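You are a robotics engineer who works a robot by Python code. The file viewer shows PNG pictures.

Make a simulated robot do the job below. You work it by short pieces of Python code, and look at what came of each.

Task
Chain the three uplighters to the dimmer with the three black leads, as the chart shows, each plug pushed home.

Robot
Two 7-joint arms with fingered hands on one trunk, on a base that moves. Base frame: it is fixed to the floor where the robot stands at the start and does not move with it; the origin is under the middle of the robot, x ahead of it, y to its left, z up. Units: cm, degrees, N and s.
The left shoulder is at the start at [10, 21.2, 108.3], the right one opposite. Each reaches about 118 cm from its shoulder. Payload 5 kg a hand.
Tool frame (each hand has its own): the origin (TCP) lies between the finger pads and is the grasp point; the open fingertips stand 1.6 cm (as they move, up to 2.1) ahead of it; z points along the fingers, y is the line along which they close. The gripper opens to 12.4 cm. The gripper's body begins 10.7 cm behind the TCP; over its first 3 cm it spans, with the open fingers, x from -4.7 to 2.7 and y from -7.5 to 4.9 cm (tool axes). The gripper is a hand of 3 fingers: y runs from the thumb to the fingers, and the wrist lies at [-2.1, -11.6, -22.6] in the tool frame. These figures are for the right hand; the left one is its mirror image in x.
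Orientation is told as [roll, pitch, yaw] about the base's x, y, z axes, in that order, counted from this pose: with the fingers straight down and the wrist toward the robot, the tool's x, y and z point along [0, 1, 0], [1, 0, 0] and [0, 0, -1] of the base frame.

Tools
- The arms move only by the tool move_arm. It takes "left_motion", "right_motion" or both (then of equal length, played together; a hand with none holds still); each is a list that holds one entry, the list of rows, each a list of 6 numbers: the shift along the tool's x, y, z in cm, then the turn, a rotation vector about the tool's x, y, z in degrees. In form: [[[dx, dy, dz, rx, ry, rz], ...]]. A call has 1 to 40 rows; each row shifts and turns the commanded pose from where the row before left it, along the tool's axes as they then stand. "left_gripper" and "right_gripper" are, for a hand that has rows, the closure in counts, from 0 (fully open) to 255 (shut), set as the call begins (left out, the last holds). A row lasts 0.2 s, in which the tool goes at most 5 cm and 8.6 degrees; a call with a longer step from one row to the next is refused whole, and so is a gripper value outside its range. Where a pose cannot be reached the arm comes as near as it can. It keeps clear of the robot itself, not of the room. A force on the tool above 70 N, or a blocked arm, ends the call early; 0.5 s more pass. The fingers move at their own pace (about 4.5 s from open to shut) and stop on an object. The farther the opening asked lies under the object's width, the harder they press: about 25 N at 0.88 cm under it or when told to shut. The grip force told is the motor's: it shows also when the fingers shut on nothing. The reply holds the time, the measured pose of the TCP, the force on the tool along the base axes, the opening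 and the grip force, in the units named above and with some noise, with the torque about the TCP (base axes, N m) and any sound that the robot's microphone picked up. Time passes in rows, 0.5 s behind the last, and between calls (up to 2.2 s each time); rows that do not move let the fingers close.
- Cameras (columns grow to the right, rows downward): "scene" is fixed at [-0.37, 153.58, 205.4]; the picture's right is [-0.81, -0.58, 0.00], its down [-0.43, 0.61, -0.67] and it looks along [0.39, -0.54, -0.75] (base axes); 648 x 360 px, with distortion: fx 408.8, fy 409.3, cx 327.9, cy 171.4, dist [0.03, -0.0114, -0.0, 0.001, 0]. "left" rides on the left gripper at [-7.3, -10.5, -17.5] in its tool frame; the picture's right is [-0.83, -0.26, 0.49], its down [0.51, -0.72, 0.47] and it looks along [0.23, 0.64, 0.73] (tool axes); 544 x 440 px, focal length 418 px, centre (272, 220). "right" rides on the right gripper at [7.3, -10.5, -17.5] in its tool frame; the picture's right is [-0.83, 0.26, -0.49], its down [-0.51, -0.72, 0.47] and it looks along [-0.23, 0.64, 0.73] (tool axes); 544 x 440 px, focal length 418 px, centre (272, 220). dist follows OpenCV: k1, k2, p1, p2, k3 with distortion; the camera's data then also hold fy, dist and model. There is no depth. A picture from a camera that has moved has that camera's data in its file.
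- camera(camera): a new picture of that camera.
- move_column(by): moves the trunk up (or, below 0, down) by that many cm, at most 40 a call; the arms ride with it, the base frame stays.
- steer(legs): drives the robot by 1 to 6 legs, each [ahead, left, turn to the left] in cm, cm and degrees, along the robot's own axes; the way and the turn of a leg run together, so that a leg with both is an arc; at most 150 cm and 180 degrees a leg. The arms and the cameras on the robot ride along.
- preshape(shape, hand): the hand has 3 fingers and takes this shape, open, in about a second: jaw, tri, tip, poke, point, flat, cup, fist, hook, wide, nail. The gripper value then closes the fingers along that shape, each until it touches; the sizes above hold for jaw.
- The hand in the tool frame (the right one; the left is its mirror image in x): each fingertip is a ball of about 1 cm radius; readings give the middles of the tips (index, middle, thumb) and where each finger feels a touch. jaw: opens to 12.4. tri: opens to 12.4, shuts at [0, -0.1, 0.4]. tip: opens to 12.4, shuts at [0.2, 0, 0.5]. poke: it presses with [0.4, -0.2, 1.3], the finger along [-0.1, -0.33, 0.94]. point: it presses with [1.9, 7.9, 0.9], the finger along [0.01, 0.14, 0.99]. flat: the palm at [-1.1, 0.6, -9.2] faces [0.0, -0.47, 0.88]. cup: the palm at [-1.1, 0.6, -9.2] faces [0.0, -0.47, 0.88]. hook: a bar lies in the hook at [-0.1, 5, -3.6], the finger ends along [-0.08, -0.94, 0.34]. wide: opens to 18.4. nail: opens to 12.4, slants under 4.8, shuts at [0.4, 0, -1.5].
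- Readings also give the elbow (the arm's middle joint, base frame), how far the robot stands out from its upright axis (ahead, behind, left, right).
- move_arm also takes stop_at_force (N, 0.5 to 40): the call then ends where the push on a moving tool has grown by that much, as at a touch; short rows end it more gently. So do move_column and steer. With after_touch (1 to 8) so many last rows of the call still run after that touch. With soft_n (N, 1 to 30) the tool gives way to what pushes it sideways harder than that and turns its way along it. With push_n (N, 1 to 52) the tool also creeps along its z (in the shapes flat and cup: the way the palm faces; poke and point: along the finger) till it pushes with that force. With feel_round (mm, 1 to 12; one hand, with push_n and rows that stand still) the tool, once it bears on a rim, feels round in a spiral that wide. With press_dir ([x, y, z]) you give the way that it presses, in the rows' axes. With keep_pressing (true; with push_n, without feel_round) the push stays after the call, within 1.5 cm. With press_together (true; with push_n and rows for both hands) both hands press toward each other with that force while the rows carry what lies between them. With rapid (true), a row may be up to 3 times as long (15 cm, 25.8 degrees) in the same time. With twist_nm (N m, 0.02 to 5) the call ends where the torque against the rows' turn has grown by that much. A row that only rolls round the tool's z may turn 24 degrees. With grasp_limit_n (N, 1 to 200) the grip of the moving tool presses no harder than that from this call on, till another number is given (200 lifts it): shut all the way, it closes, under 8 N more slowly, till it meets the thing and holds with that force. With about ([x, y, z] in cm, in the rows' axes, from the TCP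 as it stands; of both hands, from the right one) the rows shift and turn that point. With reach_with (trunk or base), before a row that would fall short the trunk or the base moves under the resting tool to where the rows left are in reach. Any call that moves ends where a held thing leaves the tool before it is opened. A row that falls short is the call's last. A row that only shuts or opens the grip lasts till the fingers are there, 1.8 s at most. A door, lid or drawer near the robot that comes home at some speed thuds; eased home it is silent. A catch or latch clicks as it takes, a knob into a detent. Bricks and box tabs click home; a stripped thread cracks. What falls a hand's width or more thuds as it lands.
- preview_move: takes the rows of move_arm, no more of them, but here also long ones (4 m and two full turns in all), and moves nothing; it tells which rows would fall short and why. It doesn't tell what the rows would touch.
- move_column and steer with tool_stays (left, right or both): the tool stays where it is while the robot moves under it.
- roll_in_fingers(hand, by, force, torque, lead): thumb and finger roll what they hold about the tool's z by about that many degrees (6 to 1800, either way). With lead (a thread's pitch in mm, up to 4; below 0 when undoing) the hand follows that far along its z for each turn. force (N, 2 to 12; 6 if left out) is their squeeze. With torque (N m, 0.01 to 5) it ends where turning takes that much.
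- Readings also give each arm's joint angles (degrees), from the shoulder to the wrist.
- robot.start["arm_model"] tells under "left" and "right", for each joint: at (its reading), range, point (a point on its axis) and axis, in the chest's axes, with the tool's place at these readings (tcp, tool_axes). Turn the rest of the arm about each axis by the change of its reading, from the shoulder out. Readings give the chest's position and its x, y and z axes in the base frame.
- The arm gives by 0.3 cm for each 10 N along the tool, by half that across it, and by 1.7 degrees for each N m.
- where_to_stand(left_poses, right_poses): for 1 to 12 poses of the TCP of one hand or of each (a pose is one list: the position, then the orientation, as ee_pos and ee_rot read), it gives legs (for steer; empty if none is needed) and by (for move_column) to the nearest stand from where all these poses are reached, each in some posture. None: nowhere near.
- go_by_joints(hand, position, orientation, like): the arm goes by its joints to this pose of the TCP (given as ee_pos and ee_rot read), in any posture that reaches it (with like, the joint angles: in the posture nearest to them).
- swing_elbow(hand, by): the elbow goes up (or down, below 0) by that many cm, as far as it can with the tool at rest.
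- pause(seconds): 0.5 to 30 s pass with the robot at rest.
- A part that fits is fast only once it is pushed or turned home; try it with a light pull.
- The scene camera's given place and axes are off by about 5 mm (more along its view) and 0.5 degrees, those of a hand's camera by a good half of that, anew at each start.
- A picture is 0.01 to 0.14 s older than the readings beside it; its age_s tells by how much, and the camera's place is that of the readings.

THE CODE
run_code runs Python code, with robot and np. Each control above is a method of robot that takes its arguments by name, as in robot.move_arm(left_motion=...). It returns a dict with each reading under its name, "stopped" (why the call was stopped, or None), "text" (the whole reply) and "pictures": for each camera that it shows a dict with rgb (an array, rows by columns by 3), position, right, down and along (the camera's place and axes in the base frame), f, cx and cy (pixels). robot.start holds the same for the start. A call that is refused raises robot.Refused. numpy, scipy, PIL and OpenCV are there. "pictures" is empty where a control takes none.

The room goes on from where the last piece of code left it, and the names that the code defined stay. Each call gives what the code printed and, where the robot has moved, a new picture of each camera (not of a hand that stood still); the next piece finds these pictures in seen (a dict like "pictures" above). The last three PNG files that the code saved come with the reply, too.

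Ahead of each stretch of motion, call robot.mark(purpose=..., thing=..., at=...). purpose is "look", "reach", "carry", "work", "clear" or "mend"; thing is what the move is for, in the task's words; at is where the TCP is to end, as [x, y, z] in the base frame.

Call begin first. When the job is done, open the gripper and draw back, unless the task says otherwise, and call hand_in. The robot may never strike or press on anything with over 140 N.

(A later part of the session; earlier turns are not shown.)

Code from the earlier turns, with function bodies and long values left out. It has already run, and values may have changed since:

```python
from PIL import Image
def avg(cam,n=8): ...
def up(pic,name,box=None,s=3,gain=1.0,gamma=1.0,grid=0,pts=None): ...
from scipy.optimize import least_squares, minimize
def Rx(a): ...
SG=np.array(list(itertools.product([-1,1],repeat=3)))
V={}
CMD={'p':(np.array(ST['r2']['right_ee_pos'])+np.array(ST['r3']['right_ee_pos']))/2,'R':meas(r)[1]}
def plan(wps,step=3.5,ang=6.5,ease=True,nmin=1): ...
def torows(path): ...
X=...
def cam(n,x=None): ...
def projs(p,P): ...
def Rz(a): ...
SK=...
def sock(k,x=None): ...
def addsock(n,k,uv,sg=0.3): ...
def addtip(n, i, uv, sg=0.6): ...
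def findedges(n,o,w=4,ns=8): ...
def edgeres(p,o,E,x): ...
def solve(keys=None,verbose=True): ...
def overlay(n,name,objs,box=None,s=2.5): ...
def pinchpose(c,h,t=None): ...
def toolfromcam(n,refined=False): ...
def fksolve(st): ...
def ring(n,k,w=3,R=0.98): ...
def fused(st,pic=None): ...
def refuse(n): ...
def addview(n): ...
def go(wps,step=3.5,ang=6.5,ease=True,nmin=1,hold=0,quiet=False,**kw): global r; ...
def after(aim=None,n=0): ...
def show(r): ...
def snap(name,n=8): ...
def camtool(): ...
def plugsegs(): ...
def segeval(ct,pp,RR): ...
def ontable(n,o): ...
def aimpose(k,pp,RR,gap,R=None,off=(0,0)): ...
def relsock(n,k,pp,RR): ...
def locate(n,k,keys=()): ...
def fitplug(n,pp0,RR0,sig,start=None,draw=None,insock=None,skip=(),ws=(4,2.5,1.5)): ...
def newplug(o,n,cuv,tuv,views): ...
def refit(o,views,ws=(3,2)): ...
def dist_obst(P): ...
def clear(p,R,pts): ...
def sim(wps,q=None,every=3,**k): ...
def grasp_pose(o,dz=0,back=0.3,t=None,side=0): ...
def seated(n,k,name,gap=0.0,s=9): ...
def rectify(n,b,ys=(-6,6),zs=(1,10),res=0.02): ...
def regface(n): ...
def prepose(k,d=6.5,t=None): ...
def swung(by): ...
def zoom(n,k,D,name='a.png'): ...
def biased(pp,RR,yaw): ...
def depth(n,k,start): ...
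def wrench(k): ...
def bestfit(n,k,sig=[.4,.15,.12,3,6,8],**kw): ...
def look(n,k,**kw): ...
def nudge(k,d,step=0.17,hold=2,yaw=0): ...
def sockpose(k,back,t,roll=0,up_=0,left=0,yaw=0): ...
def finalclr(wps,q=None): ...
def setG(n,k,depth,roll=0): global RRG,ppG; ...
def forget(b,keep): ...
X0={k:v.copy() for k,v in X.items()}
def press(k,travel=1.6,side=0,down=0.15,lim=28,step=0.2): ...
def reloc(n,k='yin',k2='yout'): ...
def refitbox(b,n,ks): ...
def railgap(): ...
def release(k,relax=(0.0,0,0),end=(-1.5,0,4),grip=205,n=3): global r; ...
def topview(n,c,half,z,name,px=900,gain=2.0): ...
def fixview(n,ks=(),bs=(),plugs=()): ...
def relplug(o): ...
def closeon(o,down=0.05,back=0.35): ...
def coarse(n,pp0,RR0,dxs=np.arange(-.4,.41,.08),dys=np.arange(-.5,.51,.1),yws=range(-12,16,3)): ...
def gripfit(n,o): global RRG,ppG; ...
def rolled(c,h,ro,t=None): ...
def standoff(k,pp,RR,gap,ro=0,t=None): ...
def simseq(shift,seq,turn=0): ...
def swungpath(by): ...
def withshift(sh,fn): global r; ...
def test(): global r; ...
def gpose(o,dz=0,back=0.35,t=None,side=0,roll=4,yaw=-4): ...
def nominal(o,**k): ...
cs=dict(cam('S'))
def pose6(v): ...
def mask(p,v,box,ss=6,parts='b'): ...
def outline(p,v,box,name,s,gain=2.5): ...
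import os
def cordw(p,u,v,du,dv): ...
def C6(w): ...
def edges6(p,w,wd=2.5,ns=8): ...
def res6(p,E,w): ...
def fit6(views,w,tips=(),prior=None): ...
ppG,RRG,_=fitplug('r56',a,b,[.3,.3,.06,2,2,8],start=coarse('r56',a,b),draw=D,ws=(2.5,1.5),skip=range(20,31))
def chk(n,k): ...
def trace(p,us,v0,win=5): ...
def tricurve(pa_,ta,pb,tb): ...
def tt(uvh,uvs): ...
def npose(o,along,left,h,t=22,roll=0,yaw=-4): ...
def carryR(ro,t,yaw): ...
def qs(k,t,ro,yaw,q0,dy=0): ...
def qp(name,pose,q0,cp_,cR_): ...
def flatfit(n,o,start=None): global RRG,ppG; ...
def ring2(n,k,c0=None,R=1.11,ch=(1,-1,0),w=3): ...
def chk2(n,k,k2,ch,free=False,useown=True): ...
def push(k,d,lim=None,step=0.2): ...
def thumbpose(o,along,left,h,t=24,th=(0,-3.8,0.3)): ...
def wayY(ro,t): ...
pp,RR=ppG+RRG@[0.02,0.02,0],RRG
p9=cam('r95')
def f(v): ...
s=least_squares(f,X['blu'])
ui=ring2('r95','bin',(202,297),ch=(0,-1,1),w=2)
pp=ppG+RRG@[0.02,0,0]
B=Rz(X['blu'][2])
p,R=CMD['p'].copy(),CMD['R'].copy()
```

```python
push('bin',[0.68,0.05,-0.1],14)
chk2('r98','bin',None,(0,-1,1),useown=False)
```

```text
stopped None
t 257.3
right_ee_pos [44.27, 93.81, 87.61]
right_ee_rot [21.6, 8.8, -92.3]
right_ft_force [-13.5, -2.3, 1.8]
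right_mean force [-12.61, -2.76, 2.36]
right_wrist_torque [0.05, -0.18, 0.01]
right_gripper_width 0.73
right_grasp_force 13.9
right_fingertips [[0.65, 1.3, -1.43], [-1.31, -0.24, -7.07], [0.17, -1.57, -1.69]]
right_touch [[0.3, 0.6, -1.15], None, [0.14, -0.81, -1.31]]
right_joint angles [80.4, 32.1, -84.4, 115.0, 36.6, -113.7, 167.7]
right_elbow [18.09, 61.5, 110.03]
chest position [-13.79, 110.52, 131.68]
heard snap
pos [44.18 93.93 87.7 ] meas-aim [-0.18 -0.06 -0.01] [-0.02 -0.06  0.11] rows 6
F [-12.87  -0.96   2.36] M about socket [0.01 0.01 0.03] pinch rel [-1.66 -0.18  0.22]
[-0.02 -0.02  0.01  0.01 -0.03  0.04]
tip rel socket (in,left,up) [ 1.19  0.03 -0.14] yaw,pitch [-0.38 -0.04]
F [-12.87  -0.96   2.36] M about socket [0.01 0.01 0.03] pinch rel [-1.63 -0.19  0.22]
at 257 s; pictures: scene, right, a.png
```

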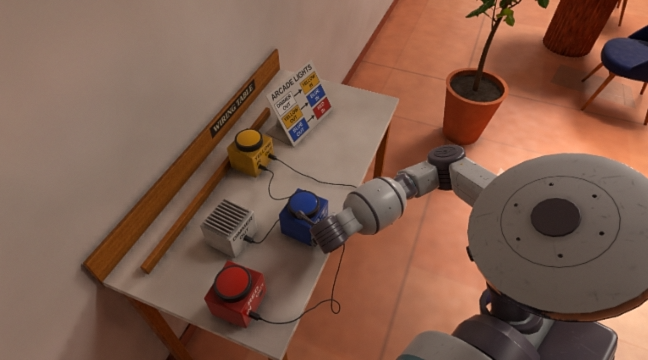

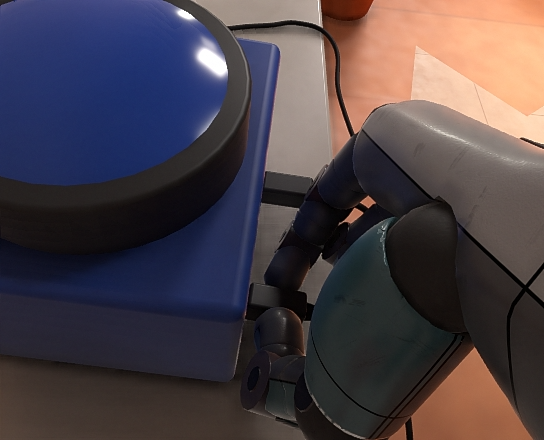

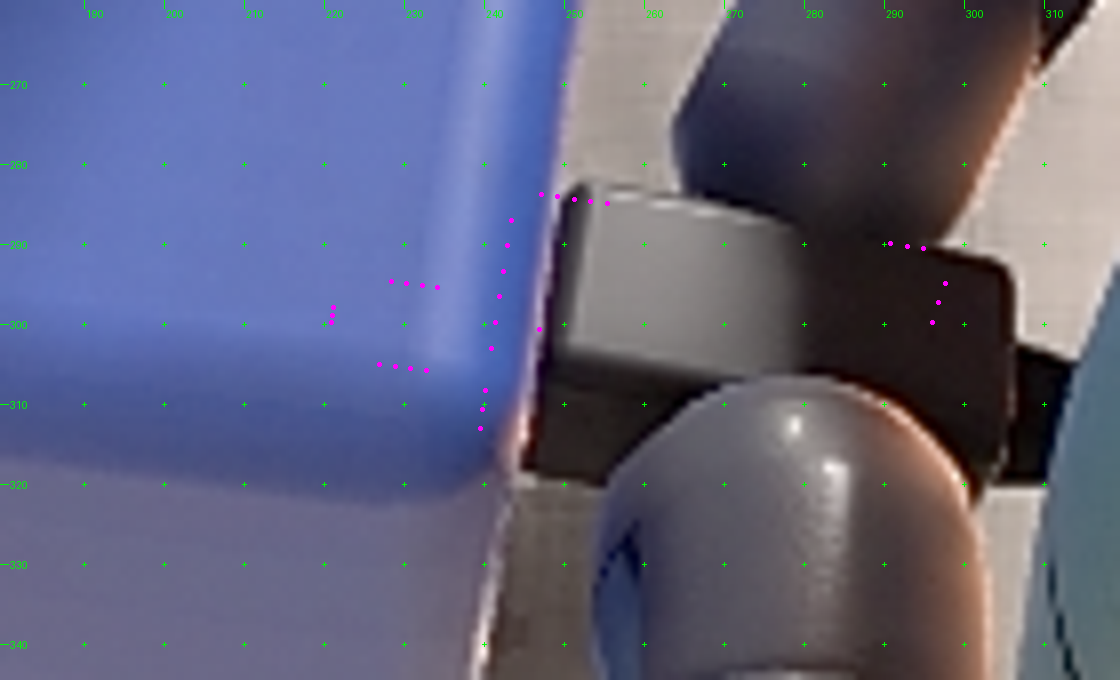

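```python
robot.mark(purpose='work',thing='light pull on the plug in the blue IN',at=[float(x) for x in CMD['p']+B@[-0.9,0,0]])
push('bin',[-0.9,-0.12,0.18],step=0.3)
chk2('r99','bin',None,(0,-1,1),useown=False)
S7=avg('scene',10); cs['rgb']=S7['rgb']; up(cs,'b.png',(270,160,400,330),6,1.6,0.85,0)
```

```text
stopped None
t 258.6
right_ee_pos [44.03, 93.86, 87.79]
right_ee_rot [21.3, 8.7, -92.3]
right_ft_force [5.2, 1.1, -1.2]
right_mean force [4.24, 1.04, -0.92]
right_wrist_torque [-0.01, 0.05, 0.04]
right_gripper_width 0.59
right_grasp_force 14.0
right_fingertips [[0.6, 1.11, -1.35], [-1.31, -0.24, -7.07], [0.36, -1.73, -1.53]]
right_touch [[0.39, 0.52, -1.24], None, [0.43, -0.9, -1.4]]
right_joint angles [81.0, 32.5, -84.8, 115.8, 37.3, -113.8, 168.2]
right_elbow [18.09, 61.23, 110.41]
chest position [-13.67, 110.67, 131.58]
pos [43.89 93.93 87.89] meas-aim [0.54 0.26 0.  ] [-0.01  0.25  0.09] rows 6
F [ 4.34  0.43 -0.92] M about socket [ 0.   -0.01  0.03] pinch rel [-1.94 -0.13  0.4 ]
[-0.03 -0.06  0.05  0.05 -0.    0.01]
tip rel socket (in,left,up) [0.91 0.01 0.03] yaw,pitch [-0.3  -0.28]
F [ 4.34  0.43 -0.92] M about socket [ 0.   -0.01  0.03] pinch rel [-1.91 -0.22  0.39]
at 259 s; pictures: scene, a.png, b.png
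```

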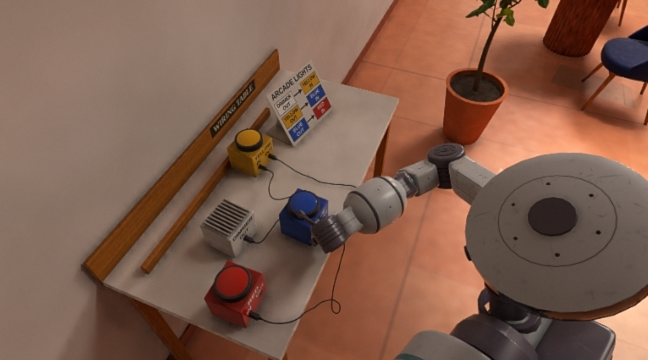

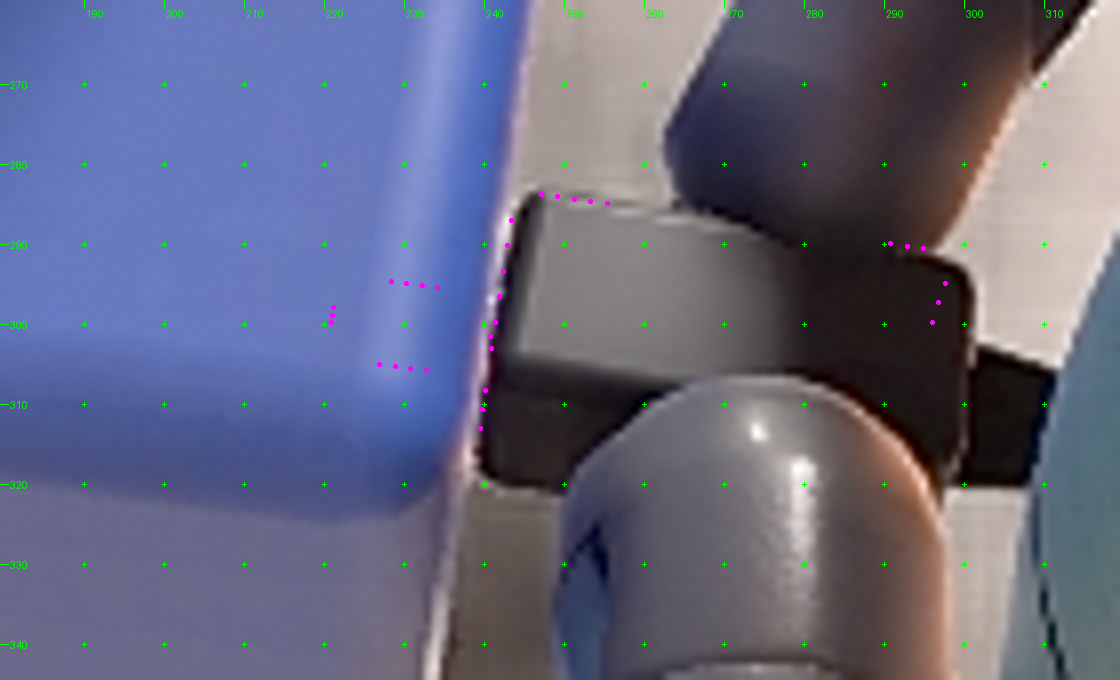

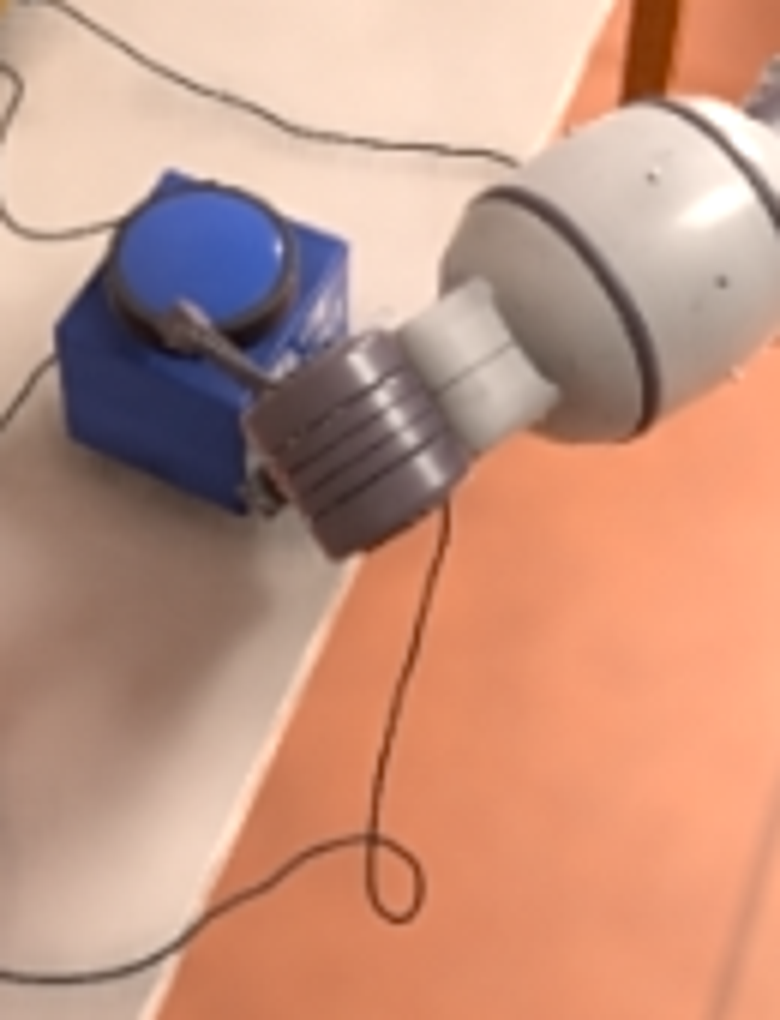

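```python
p,R=CMD['p'].copy(),CMD['R'].copy()
wps=[(p+B@[-0.2,-0.3,3.2],Rz(8)@Rx(3)@Rz(-8)@R),rolled([40.5,92.5,98],14,14,23)]
sim(wps,every=2)
robot.mark(purpose='clear',thing='plug in the blue IN',at=[28,72,104])
path=[(p+B@[0.2,0.05,-0.05],R)]*4+plan(wps,step=2.5)
r=robot.move_arm(right_motion=[torows(path)],right_gripper=207,grasp_limit_n=200); after(path[-1],len(path))
snap('r100'); up(V['r100'],'a.png',None,2,1.9,0.8,0)
```

```text
0 [44. 94. 89.] [  81.   33.  -84.  116.   38. -114.  168.] e0.0 elb [ 18.  61. 111.] clr 2.9 hand blu | fing 0.5 2 blu
2 [43. 93. 93.] [  83.   36.  -81.  121.   41. -113.  165.] e0.0 elb [ 17.  59. 113.] clr 5.6 hand blu | fing 1.3 2 blu
4 [41. 93. 96.] [  85.   40.  -81.  127.   42. -110.  159.] e0.0 elb [ 16.  56. 115.] clr 9.1 hand blu | fing 3.7 1 blu
5 [41. 93. 97.] [  86.   41.  -81.  129.   42. -109.  158.] e0.0 elb [ 15.  55. 116.] clr 9.9 hand blu | fing 4.4 1 blu
stopped None
t 261.1
right_ee_pos [40.55, 92.98, 96.44]
right_ee_rot [22.6, 12.7, -78.1]
right_ft_force [0.3, 0.6, 0.2]
right_wrist_torque [0.05, -0.01, 0.0]
right_gripper_width 2.54
right_grasp_force 0.1
right_fingertips [[0.44, 2.26, -1.36], [-1.37, -0.41, -5.73], [0.27, -2.32, -1.6]]
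right_joint angles [85.2, 41.0, -80.7, 129.0, 41.6, -109.8, 157.8]
right_elbow [15.03, 55.49, 114.94]
chest position [-13.68, 110.55, 131.66]
pos [40.49 93.06 96.53] meas-aim [-0.13  0.15 -0.05] [-0.15 -0.17  0.17] rows 10
at 261 s; pictures: scene, right, a.png
```

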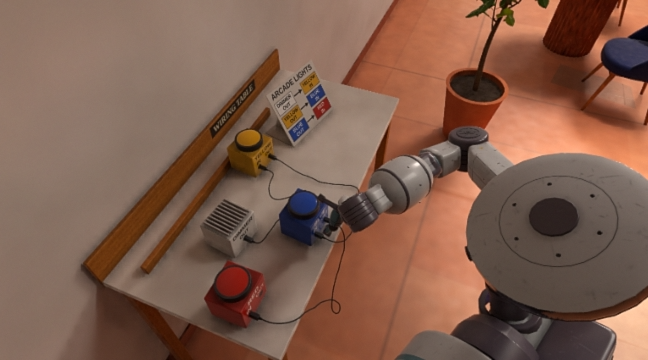

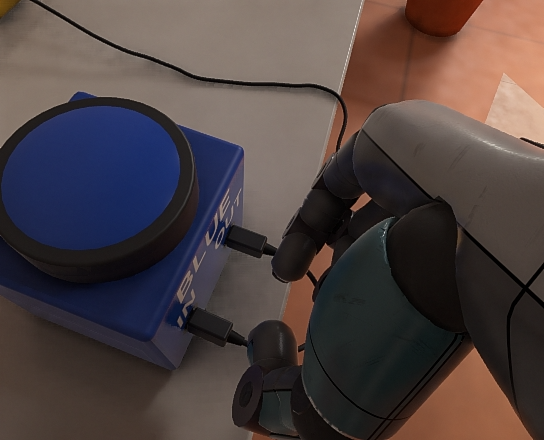

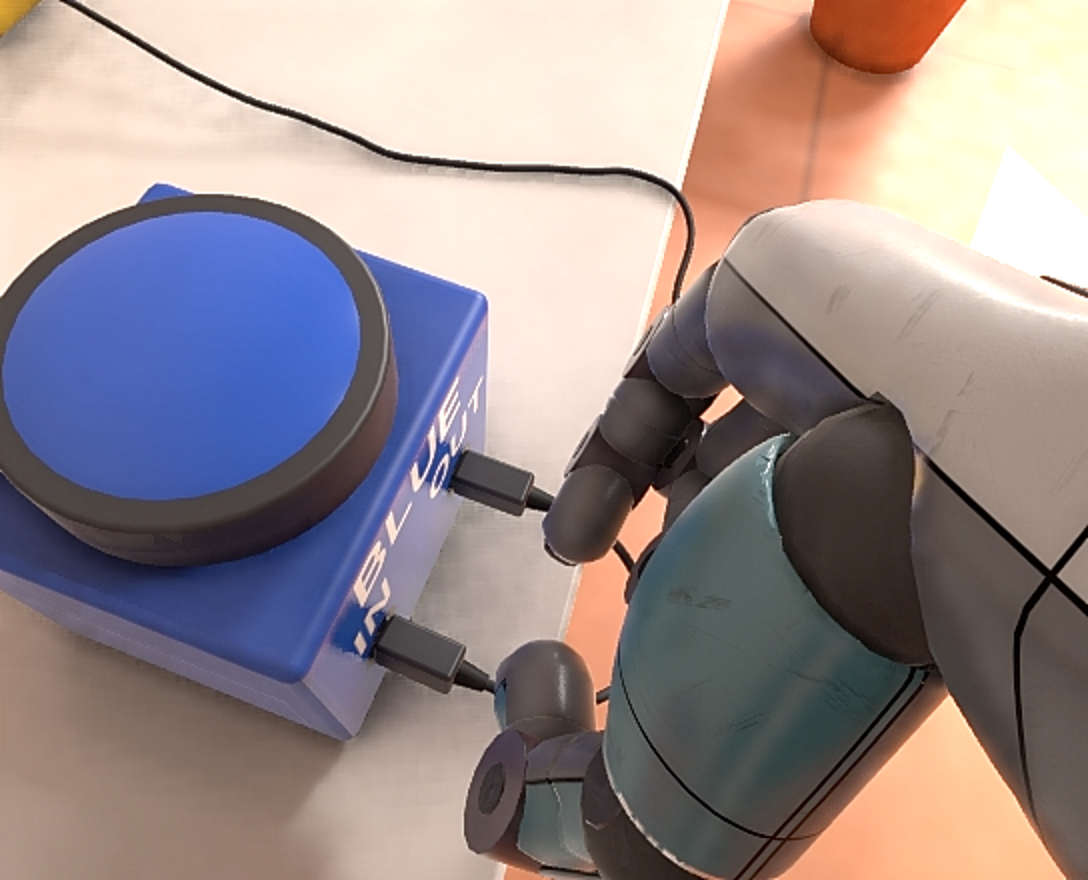

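```python
ct=camtool(); ks=['dout','yin','yout','bin','bout','rin']
for c,h,ro,t in[([36,78,110],70,0,30),([38,80,112],80,0,30),([36,84,112],85,0,32),([40,78,112],90,-5,30)]:
    p,R=rolled(c,h,ro,t); print(c,h,projs(ct,(np.array([sock(k) for k in ks])-p)@R).round(0).tolist()); sim([(p,R)],every=99)
```

```text
[36, 78, 110] 70 [[-7.0, 222.0], [209.0, 124.0], [250.0, 119.0], [95.0, 347.0], [165.0, 330.0], [-293.0, 399.0]]
0 [40. 92. 97.] [  86.   43.  -81.  130.   41. -108.  156.] e0.0 elb [ 14.  55. 116.] clr 10.4 hand blu | fing 4.8 1 blu
10 [ 36.  78. 109.] [ 93.  83. -79. 138.  52. -52.  91.] e0.0 elb [-13.  41. 129.] clr 25.5 hand blu | fing 17.3 1 blu
[38, 80, 112] 80 [[62.0, 213.0], [271.0, 139.0], [313.0, 138.0], [138.0, 349.0], [203.0, 343.0], [-185.0, 341.0]]
0 [40. 93. 97.] [  86.   42.  -81.  130.   41. -108.  156.] e0.0 elb [ 15.  55. 116.] clr 10.3 hand blu | fing 4.7 1 blu
12 [ 38.  80. 111.] [ 95.  79. -77. 133.  64. -49.  76.] e0.0 elb [-10.  42. 129.] clr 24.7 hand blu | fing 16.4 1 blu
[36, 84, 112] 85 [[128.0, 199.0], [326.0, 136.0], [368.0, 135.0], [198.0, 328.0], [260.0, 327.0], [-86.0, 303.0]]
0 [40. 93. 97.] [  86.   42.  -81.  130.   41. -108.  156.] e0.0 elb [ 15.  55. 116.] clr 10.4 hand blu | fing 4.7 1 blu
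12 [ 36.  84. 111.] [ 95.  78. -78. 136.  65. -46.  75.] e0.0 elb [-10.  42. 128.] clr 23.8 hand blu | fing 15.5 3 blu
[40, 78, 112] 90 [[86.0, 218.0], [300.0, 174.0], [342.0, 178.0], [124.0, 362.0], [189.0, 368.0], [-158.0, 304.0]]
0 [40. 93. 97.] [  86.   42.  -81.  130.   41. -108.  156.] e0.0 elb [ 15.  55. 116.] clr 10.3 hand blu | fing 4.6 1 blu
13 [ 40.  78. 111.] [ 96.  80. -80. 127.  75. -38.  55.] e0.0 elb [-11.  42. 129.] clr 24.7 hand blu | fing 16.5 1 blu
at 261 s; pictures: none, as the robot has not moved
```

```python
w1=rolled([35,80,111],75,0,30)
robot.mark(purpose='clear',thing='the chained uplighters',at=[float(x) for x in w1[0]])
go([rolled([38,89,104],35,9,25),w1],right_gripper=0,hold=3)
fixview('r101',bs=['yel','blu'])
up(V['r101'],'a.png',None,2,1.9,0.8,0)
S8=avg('scene',16); cs['rgb']=S8['rgb']; up(cs,'b.png',(185,55,405,335),4,1.7,0.8,0)
W=Image.new('RGB',(1260,840))
for i,k in enumerate(ks):
    Bk=Rz(X[SK[k][0]][2]); Pk=(SG*X['pd'][:3]/2)@Bk.T+sock(k)+Bk@[-0.13-X['pd'][0]/2,0,0]; pc=cam('r101') if k!='rin' else cs; uv=projs(pc,Pk); m=uv.mean(0); hw=30 if k!='rin' else 15
    up(pc,'t.png',(m[0]-hw,m[1]-hw,m[0]+hw,m[1]+hw),210/hw,2.4,0.7,0,uv); W.paste(Image.open('t.png'),(420*(i%3),420*(i//3)))
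os.remove('t.png'); W.save('c.png')
print({b:(X[b]-X0[b]).round(2) for b in('yel','dim','blu','red')})
```

```text
stopped None
t 264.4
right_ee_pos [35.11, 80.2, 109.46]
right_ee_rot [30.0, -0.9, -17.3]
right_ft_force [-0.1, -0.6, -0.2]
right_mean force [0.02, -0.07, 0.24]
right_wrist_torque [-0.03, 0.01, -0.01]
right_gripper_width 11.94
right_grasp_force 0.0
right_fingertips [[0.08, 7.11, 0.31], [-1.37, -0.41, -5.73], [0.03, -7.28, 0.15]]
right_joint angles [92.2, 82.5, -76.4, 138.4, 56.4, -50.2, 85.0]
right_elbow [-13.03, 41.52, 128.82]
chest position [-13.69, 110.55, 131.71]
pos [ 35.08  80.26 109.48] meas-aim [-0.01 -0.13 -0.1 ] [0.05 0.02 0.12] rows 15
view [-0.02  0.05 -0.03 -0.05 -0.03 -0.05]
{'yel': array([ 0.88,  1.13, -6.56]), 'dim': array([-0.01,  0.03, -0.08]), 'blu': array([-0.25,  0.01,  2.64]), 'red': array([-0.14,  0.05, -0.32])}
at 264 s; pictures: scene, right, a.png, b.png, c.png
```

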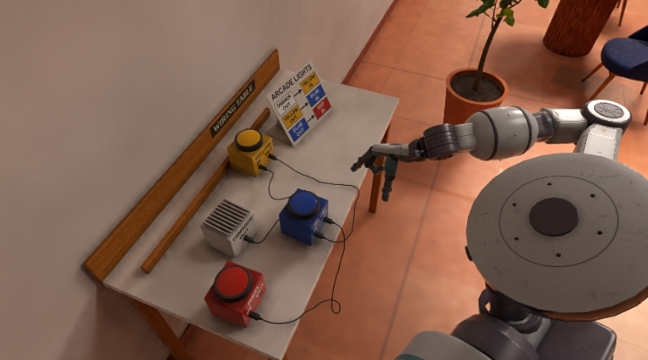

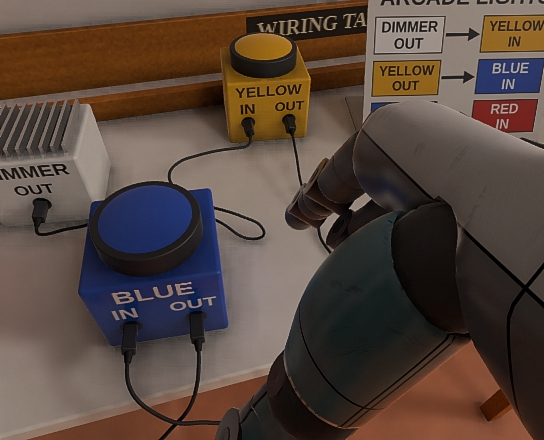

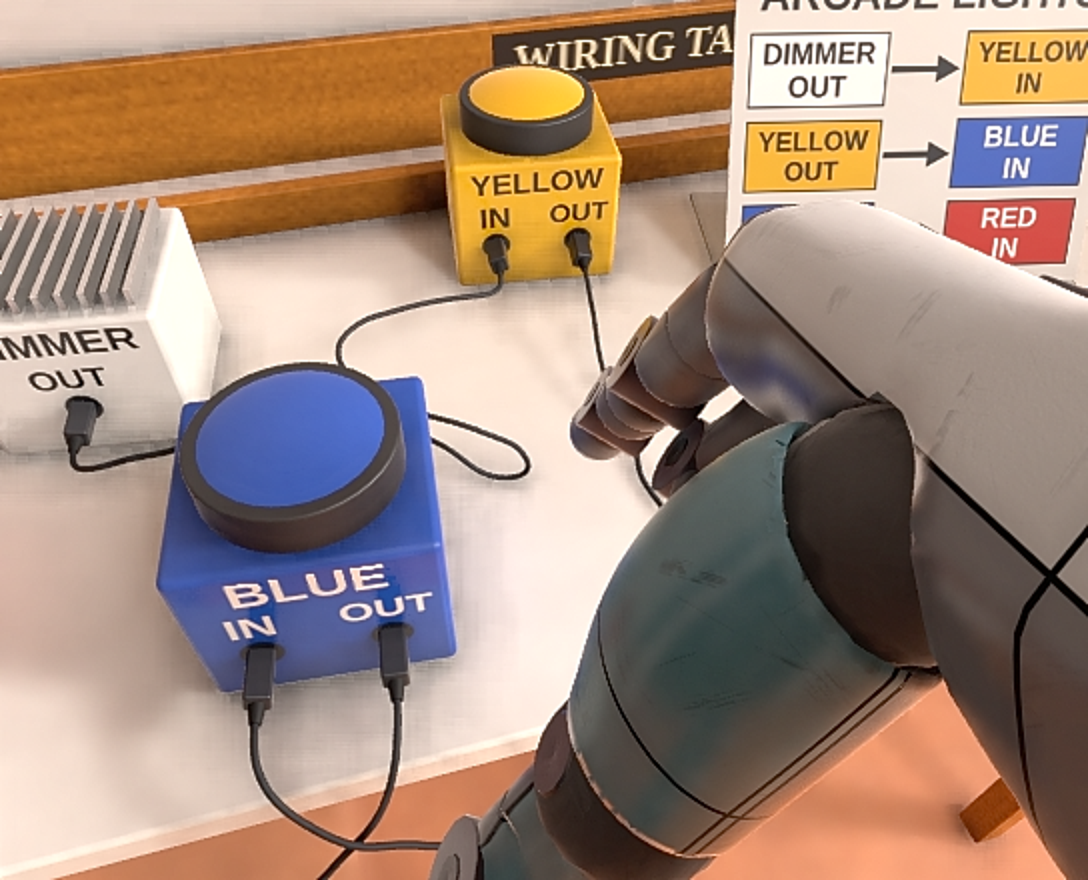

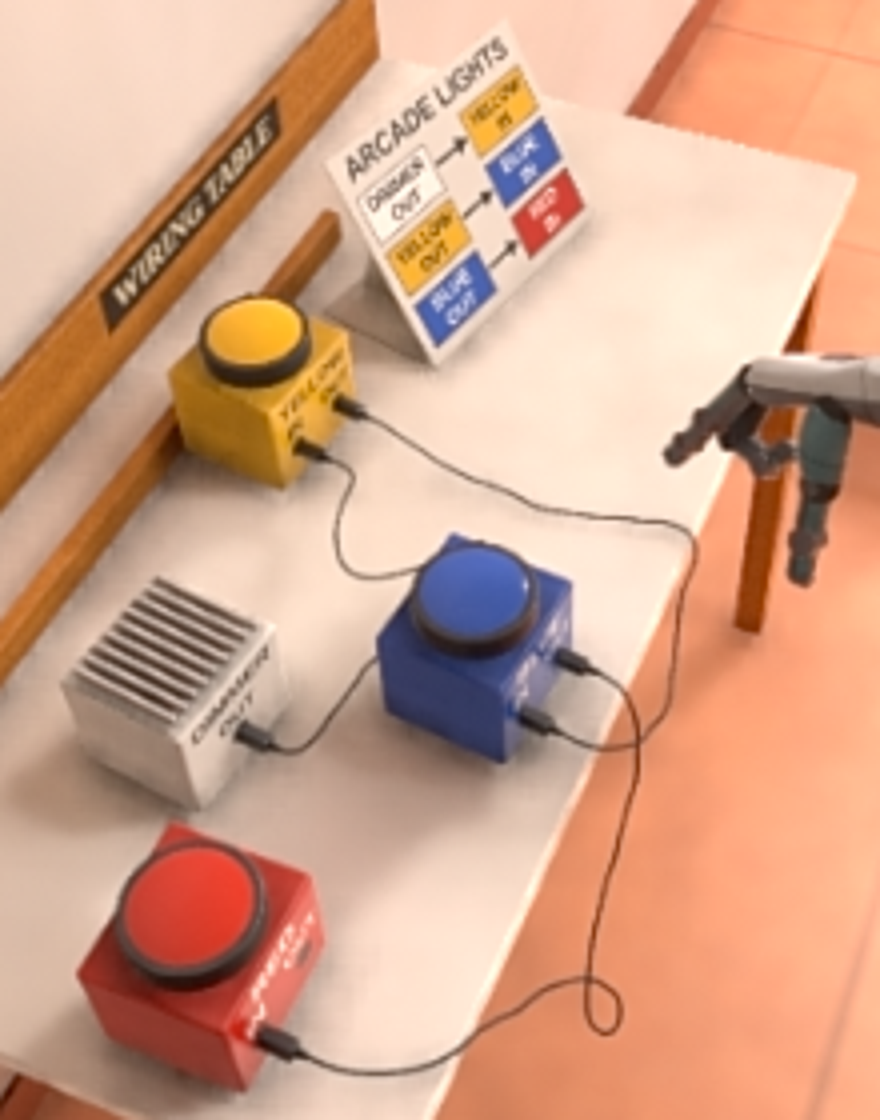

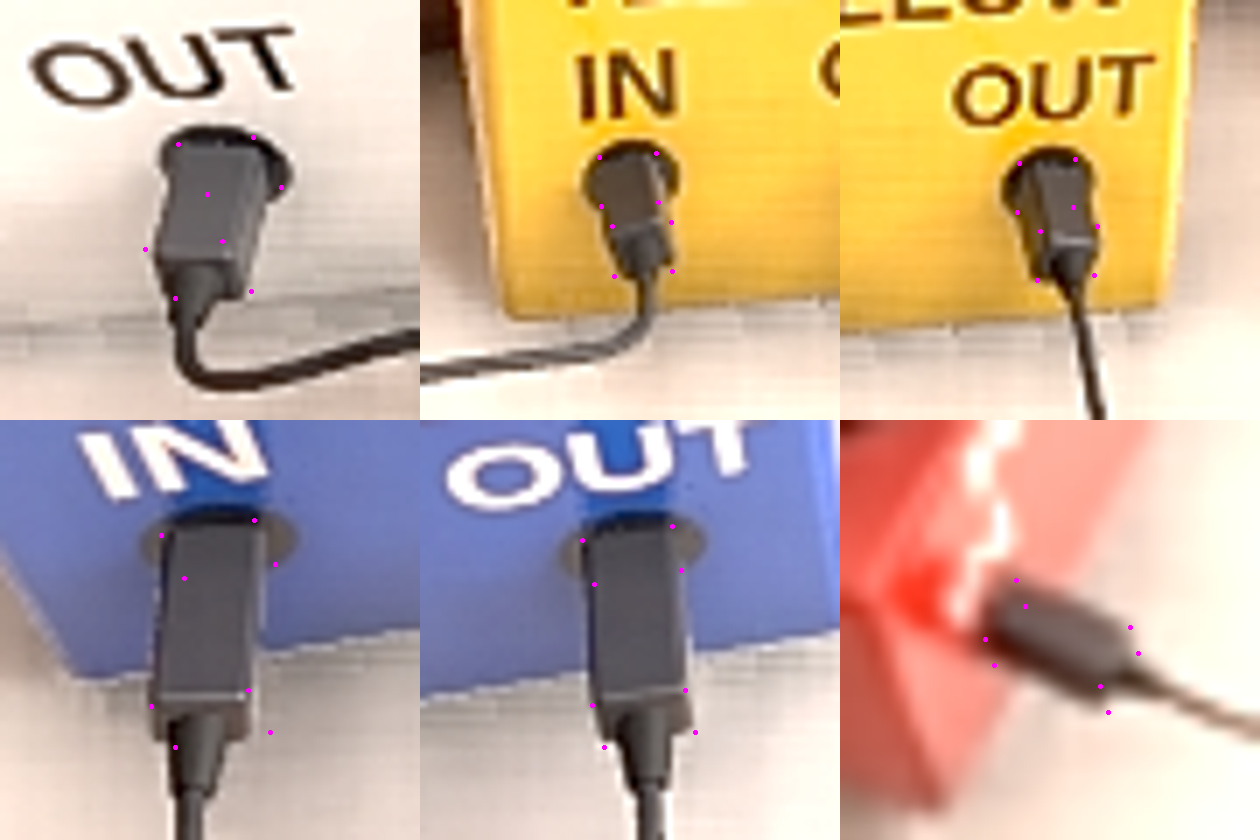

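```python
findedges('r69','yel',3,12); solve(['vr69']); seated('r69','yin','a.png',0.13,7); seated('r74','yin','b.png',0.13,7)
```

```text
at 264 s; pictures: a.png, b.png
```

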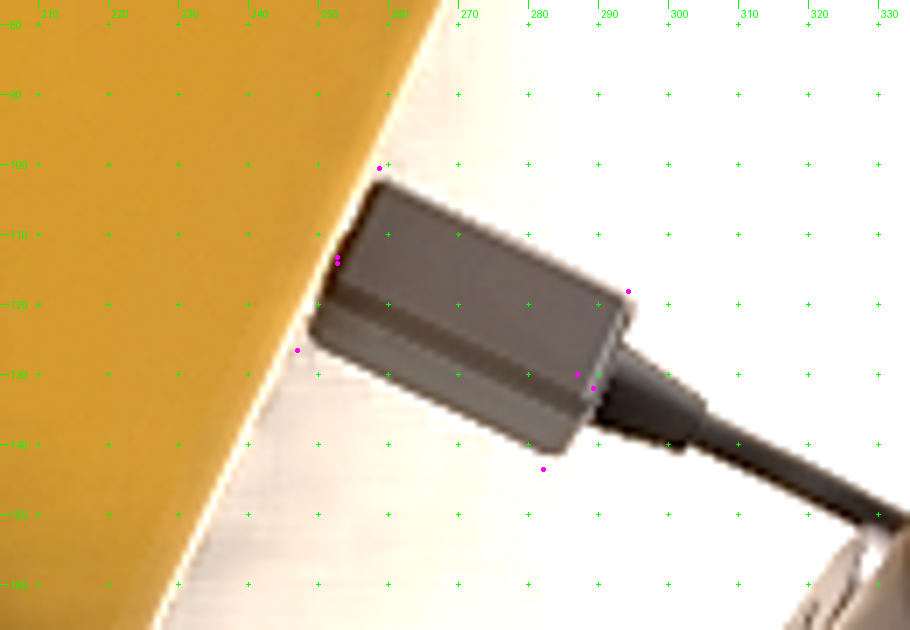

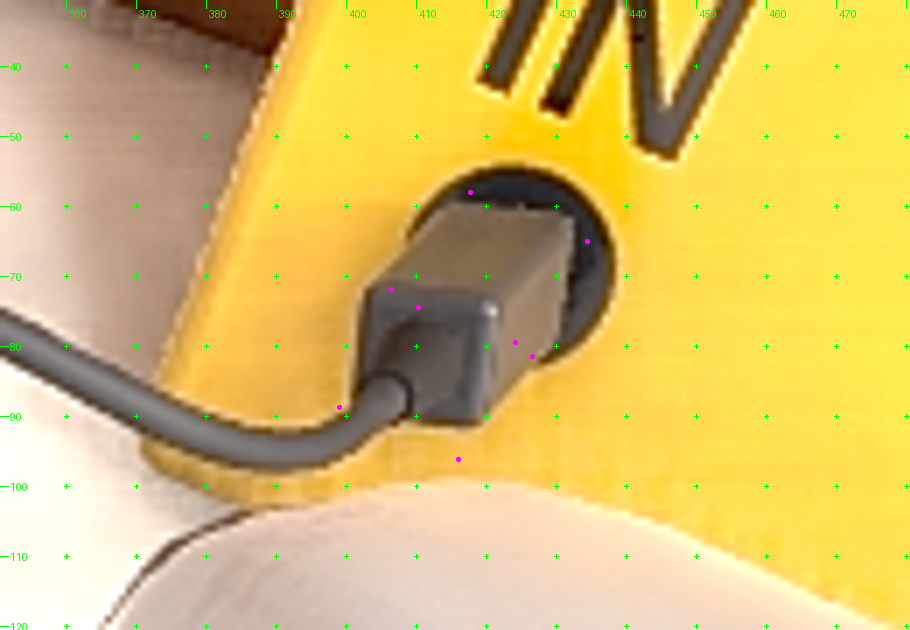

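Request:
hand_in()

```text
Handed in.
```

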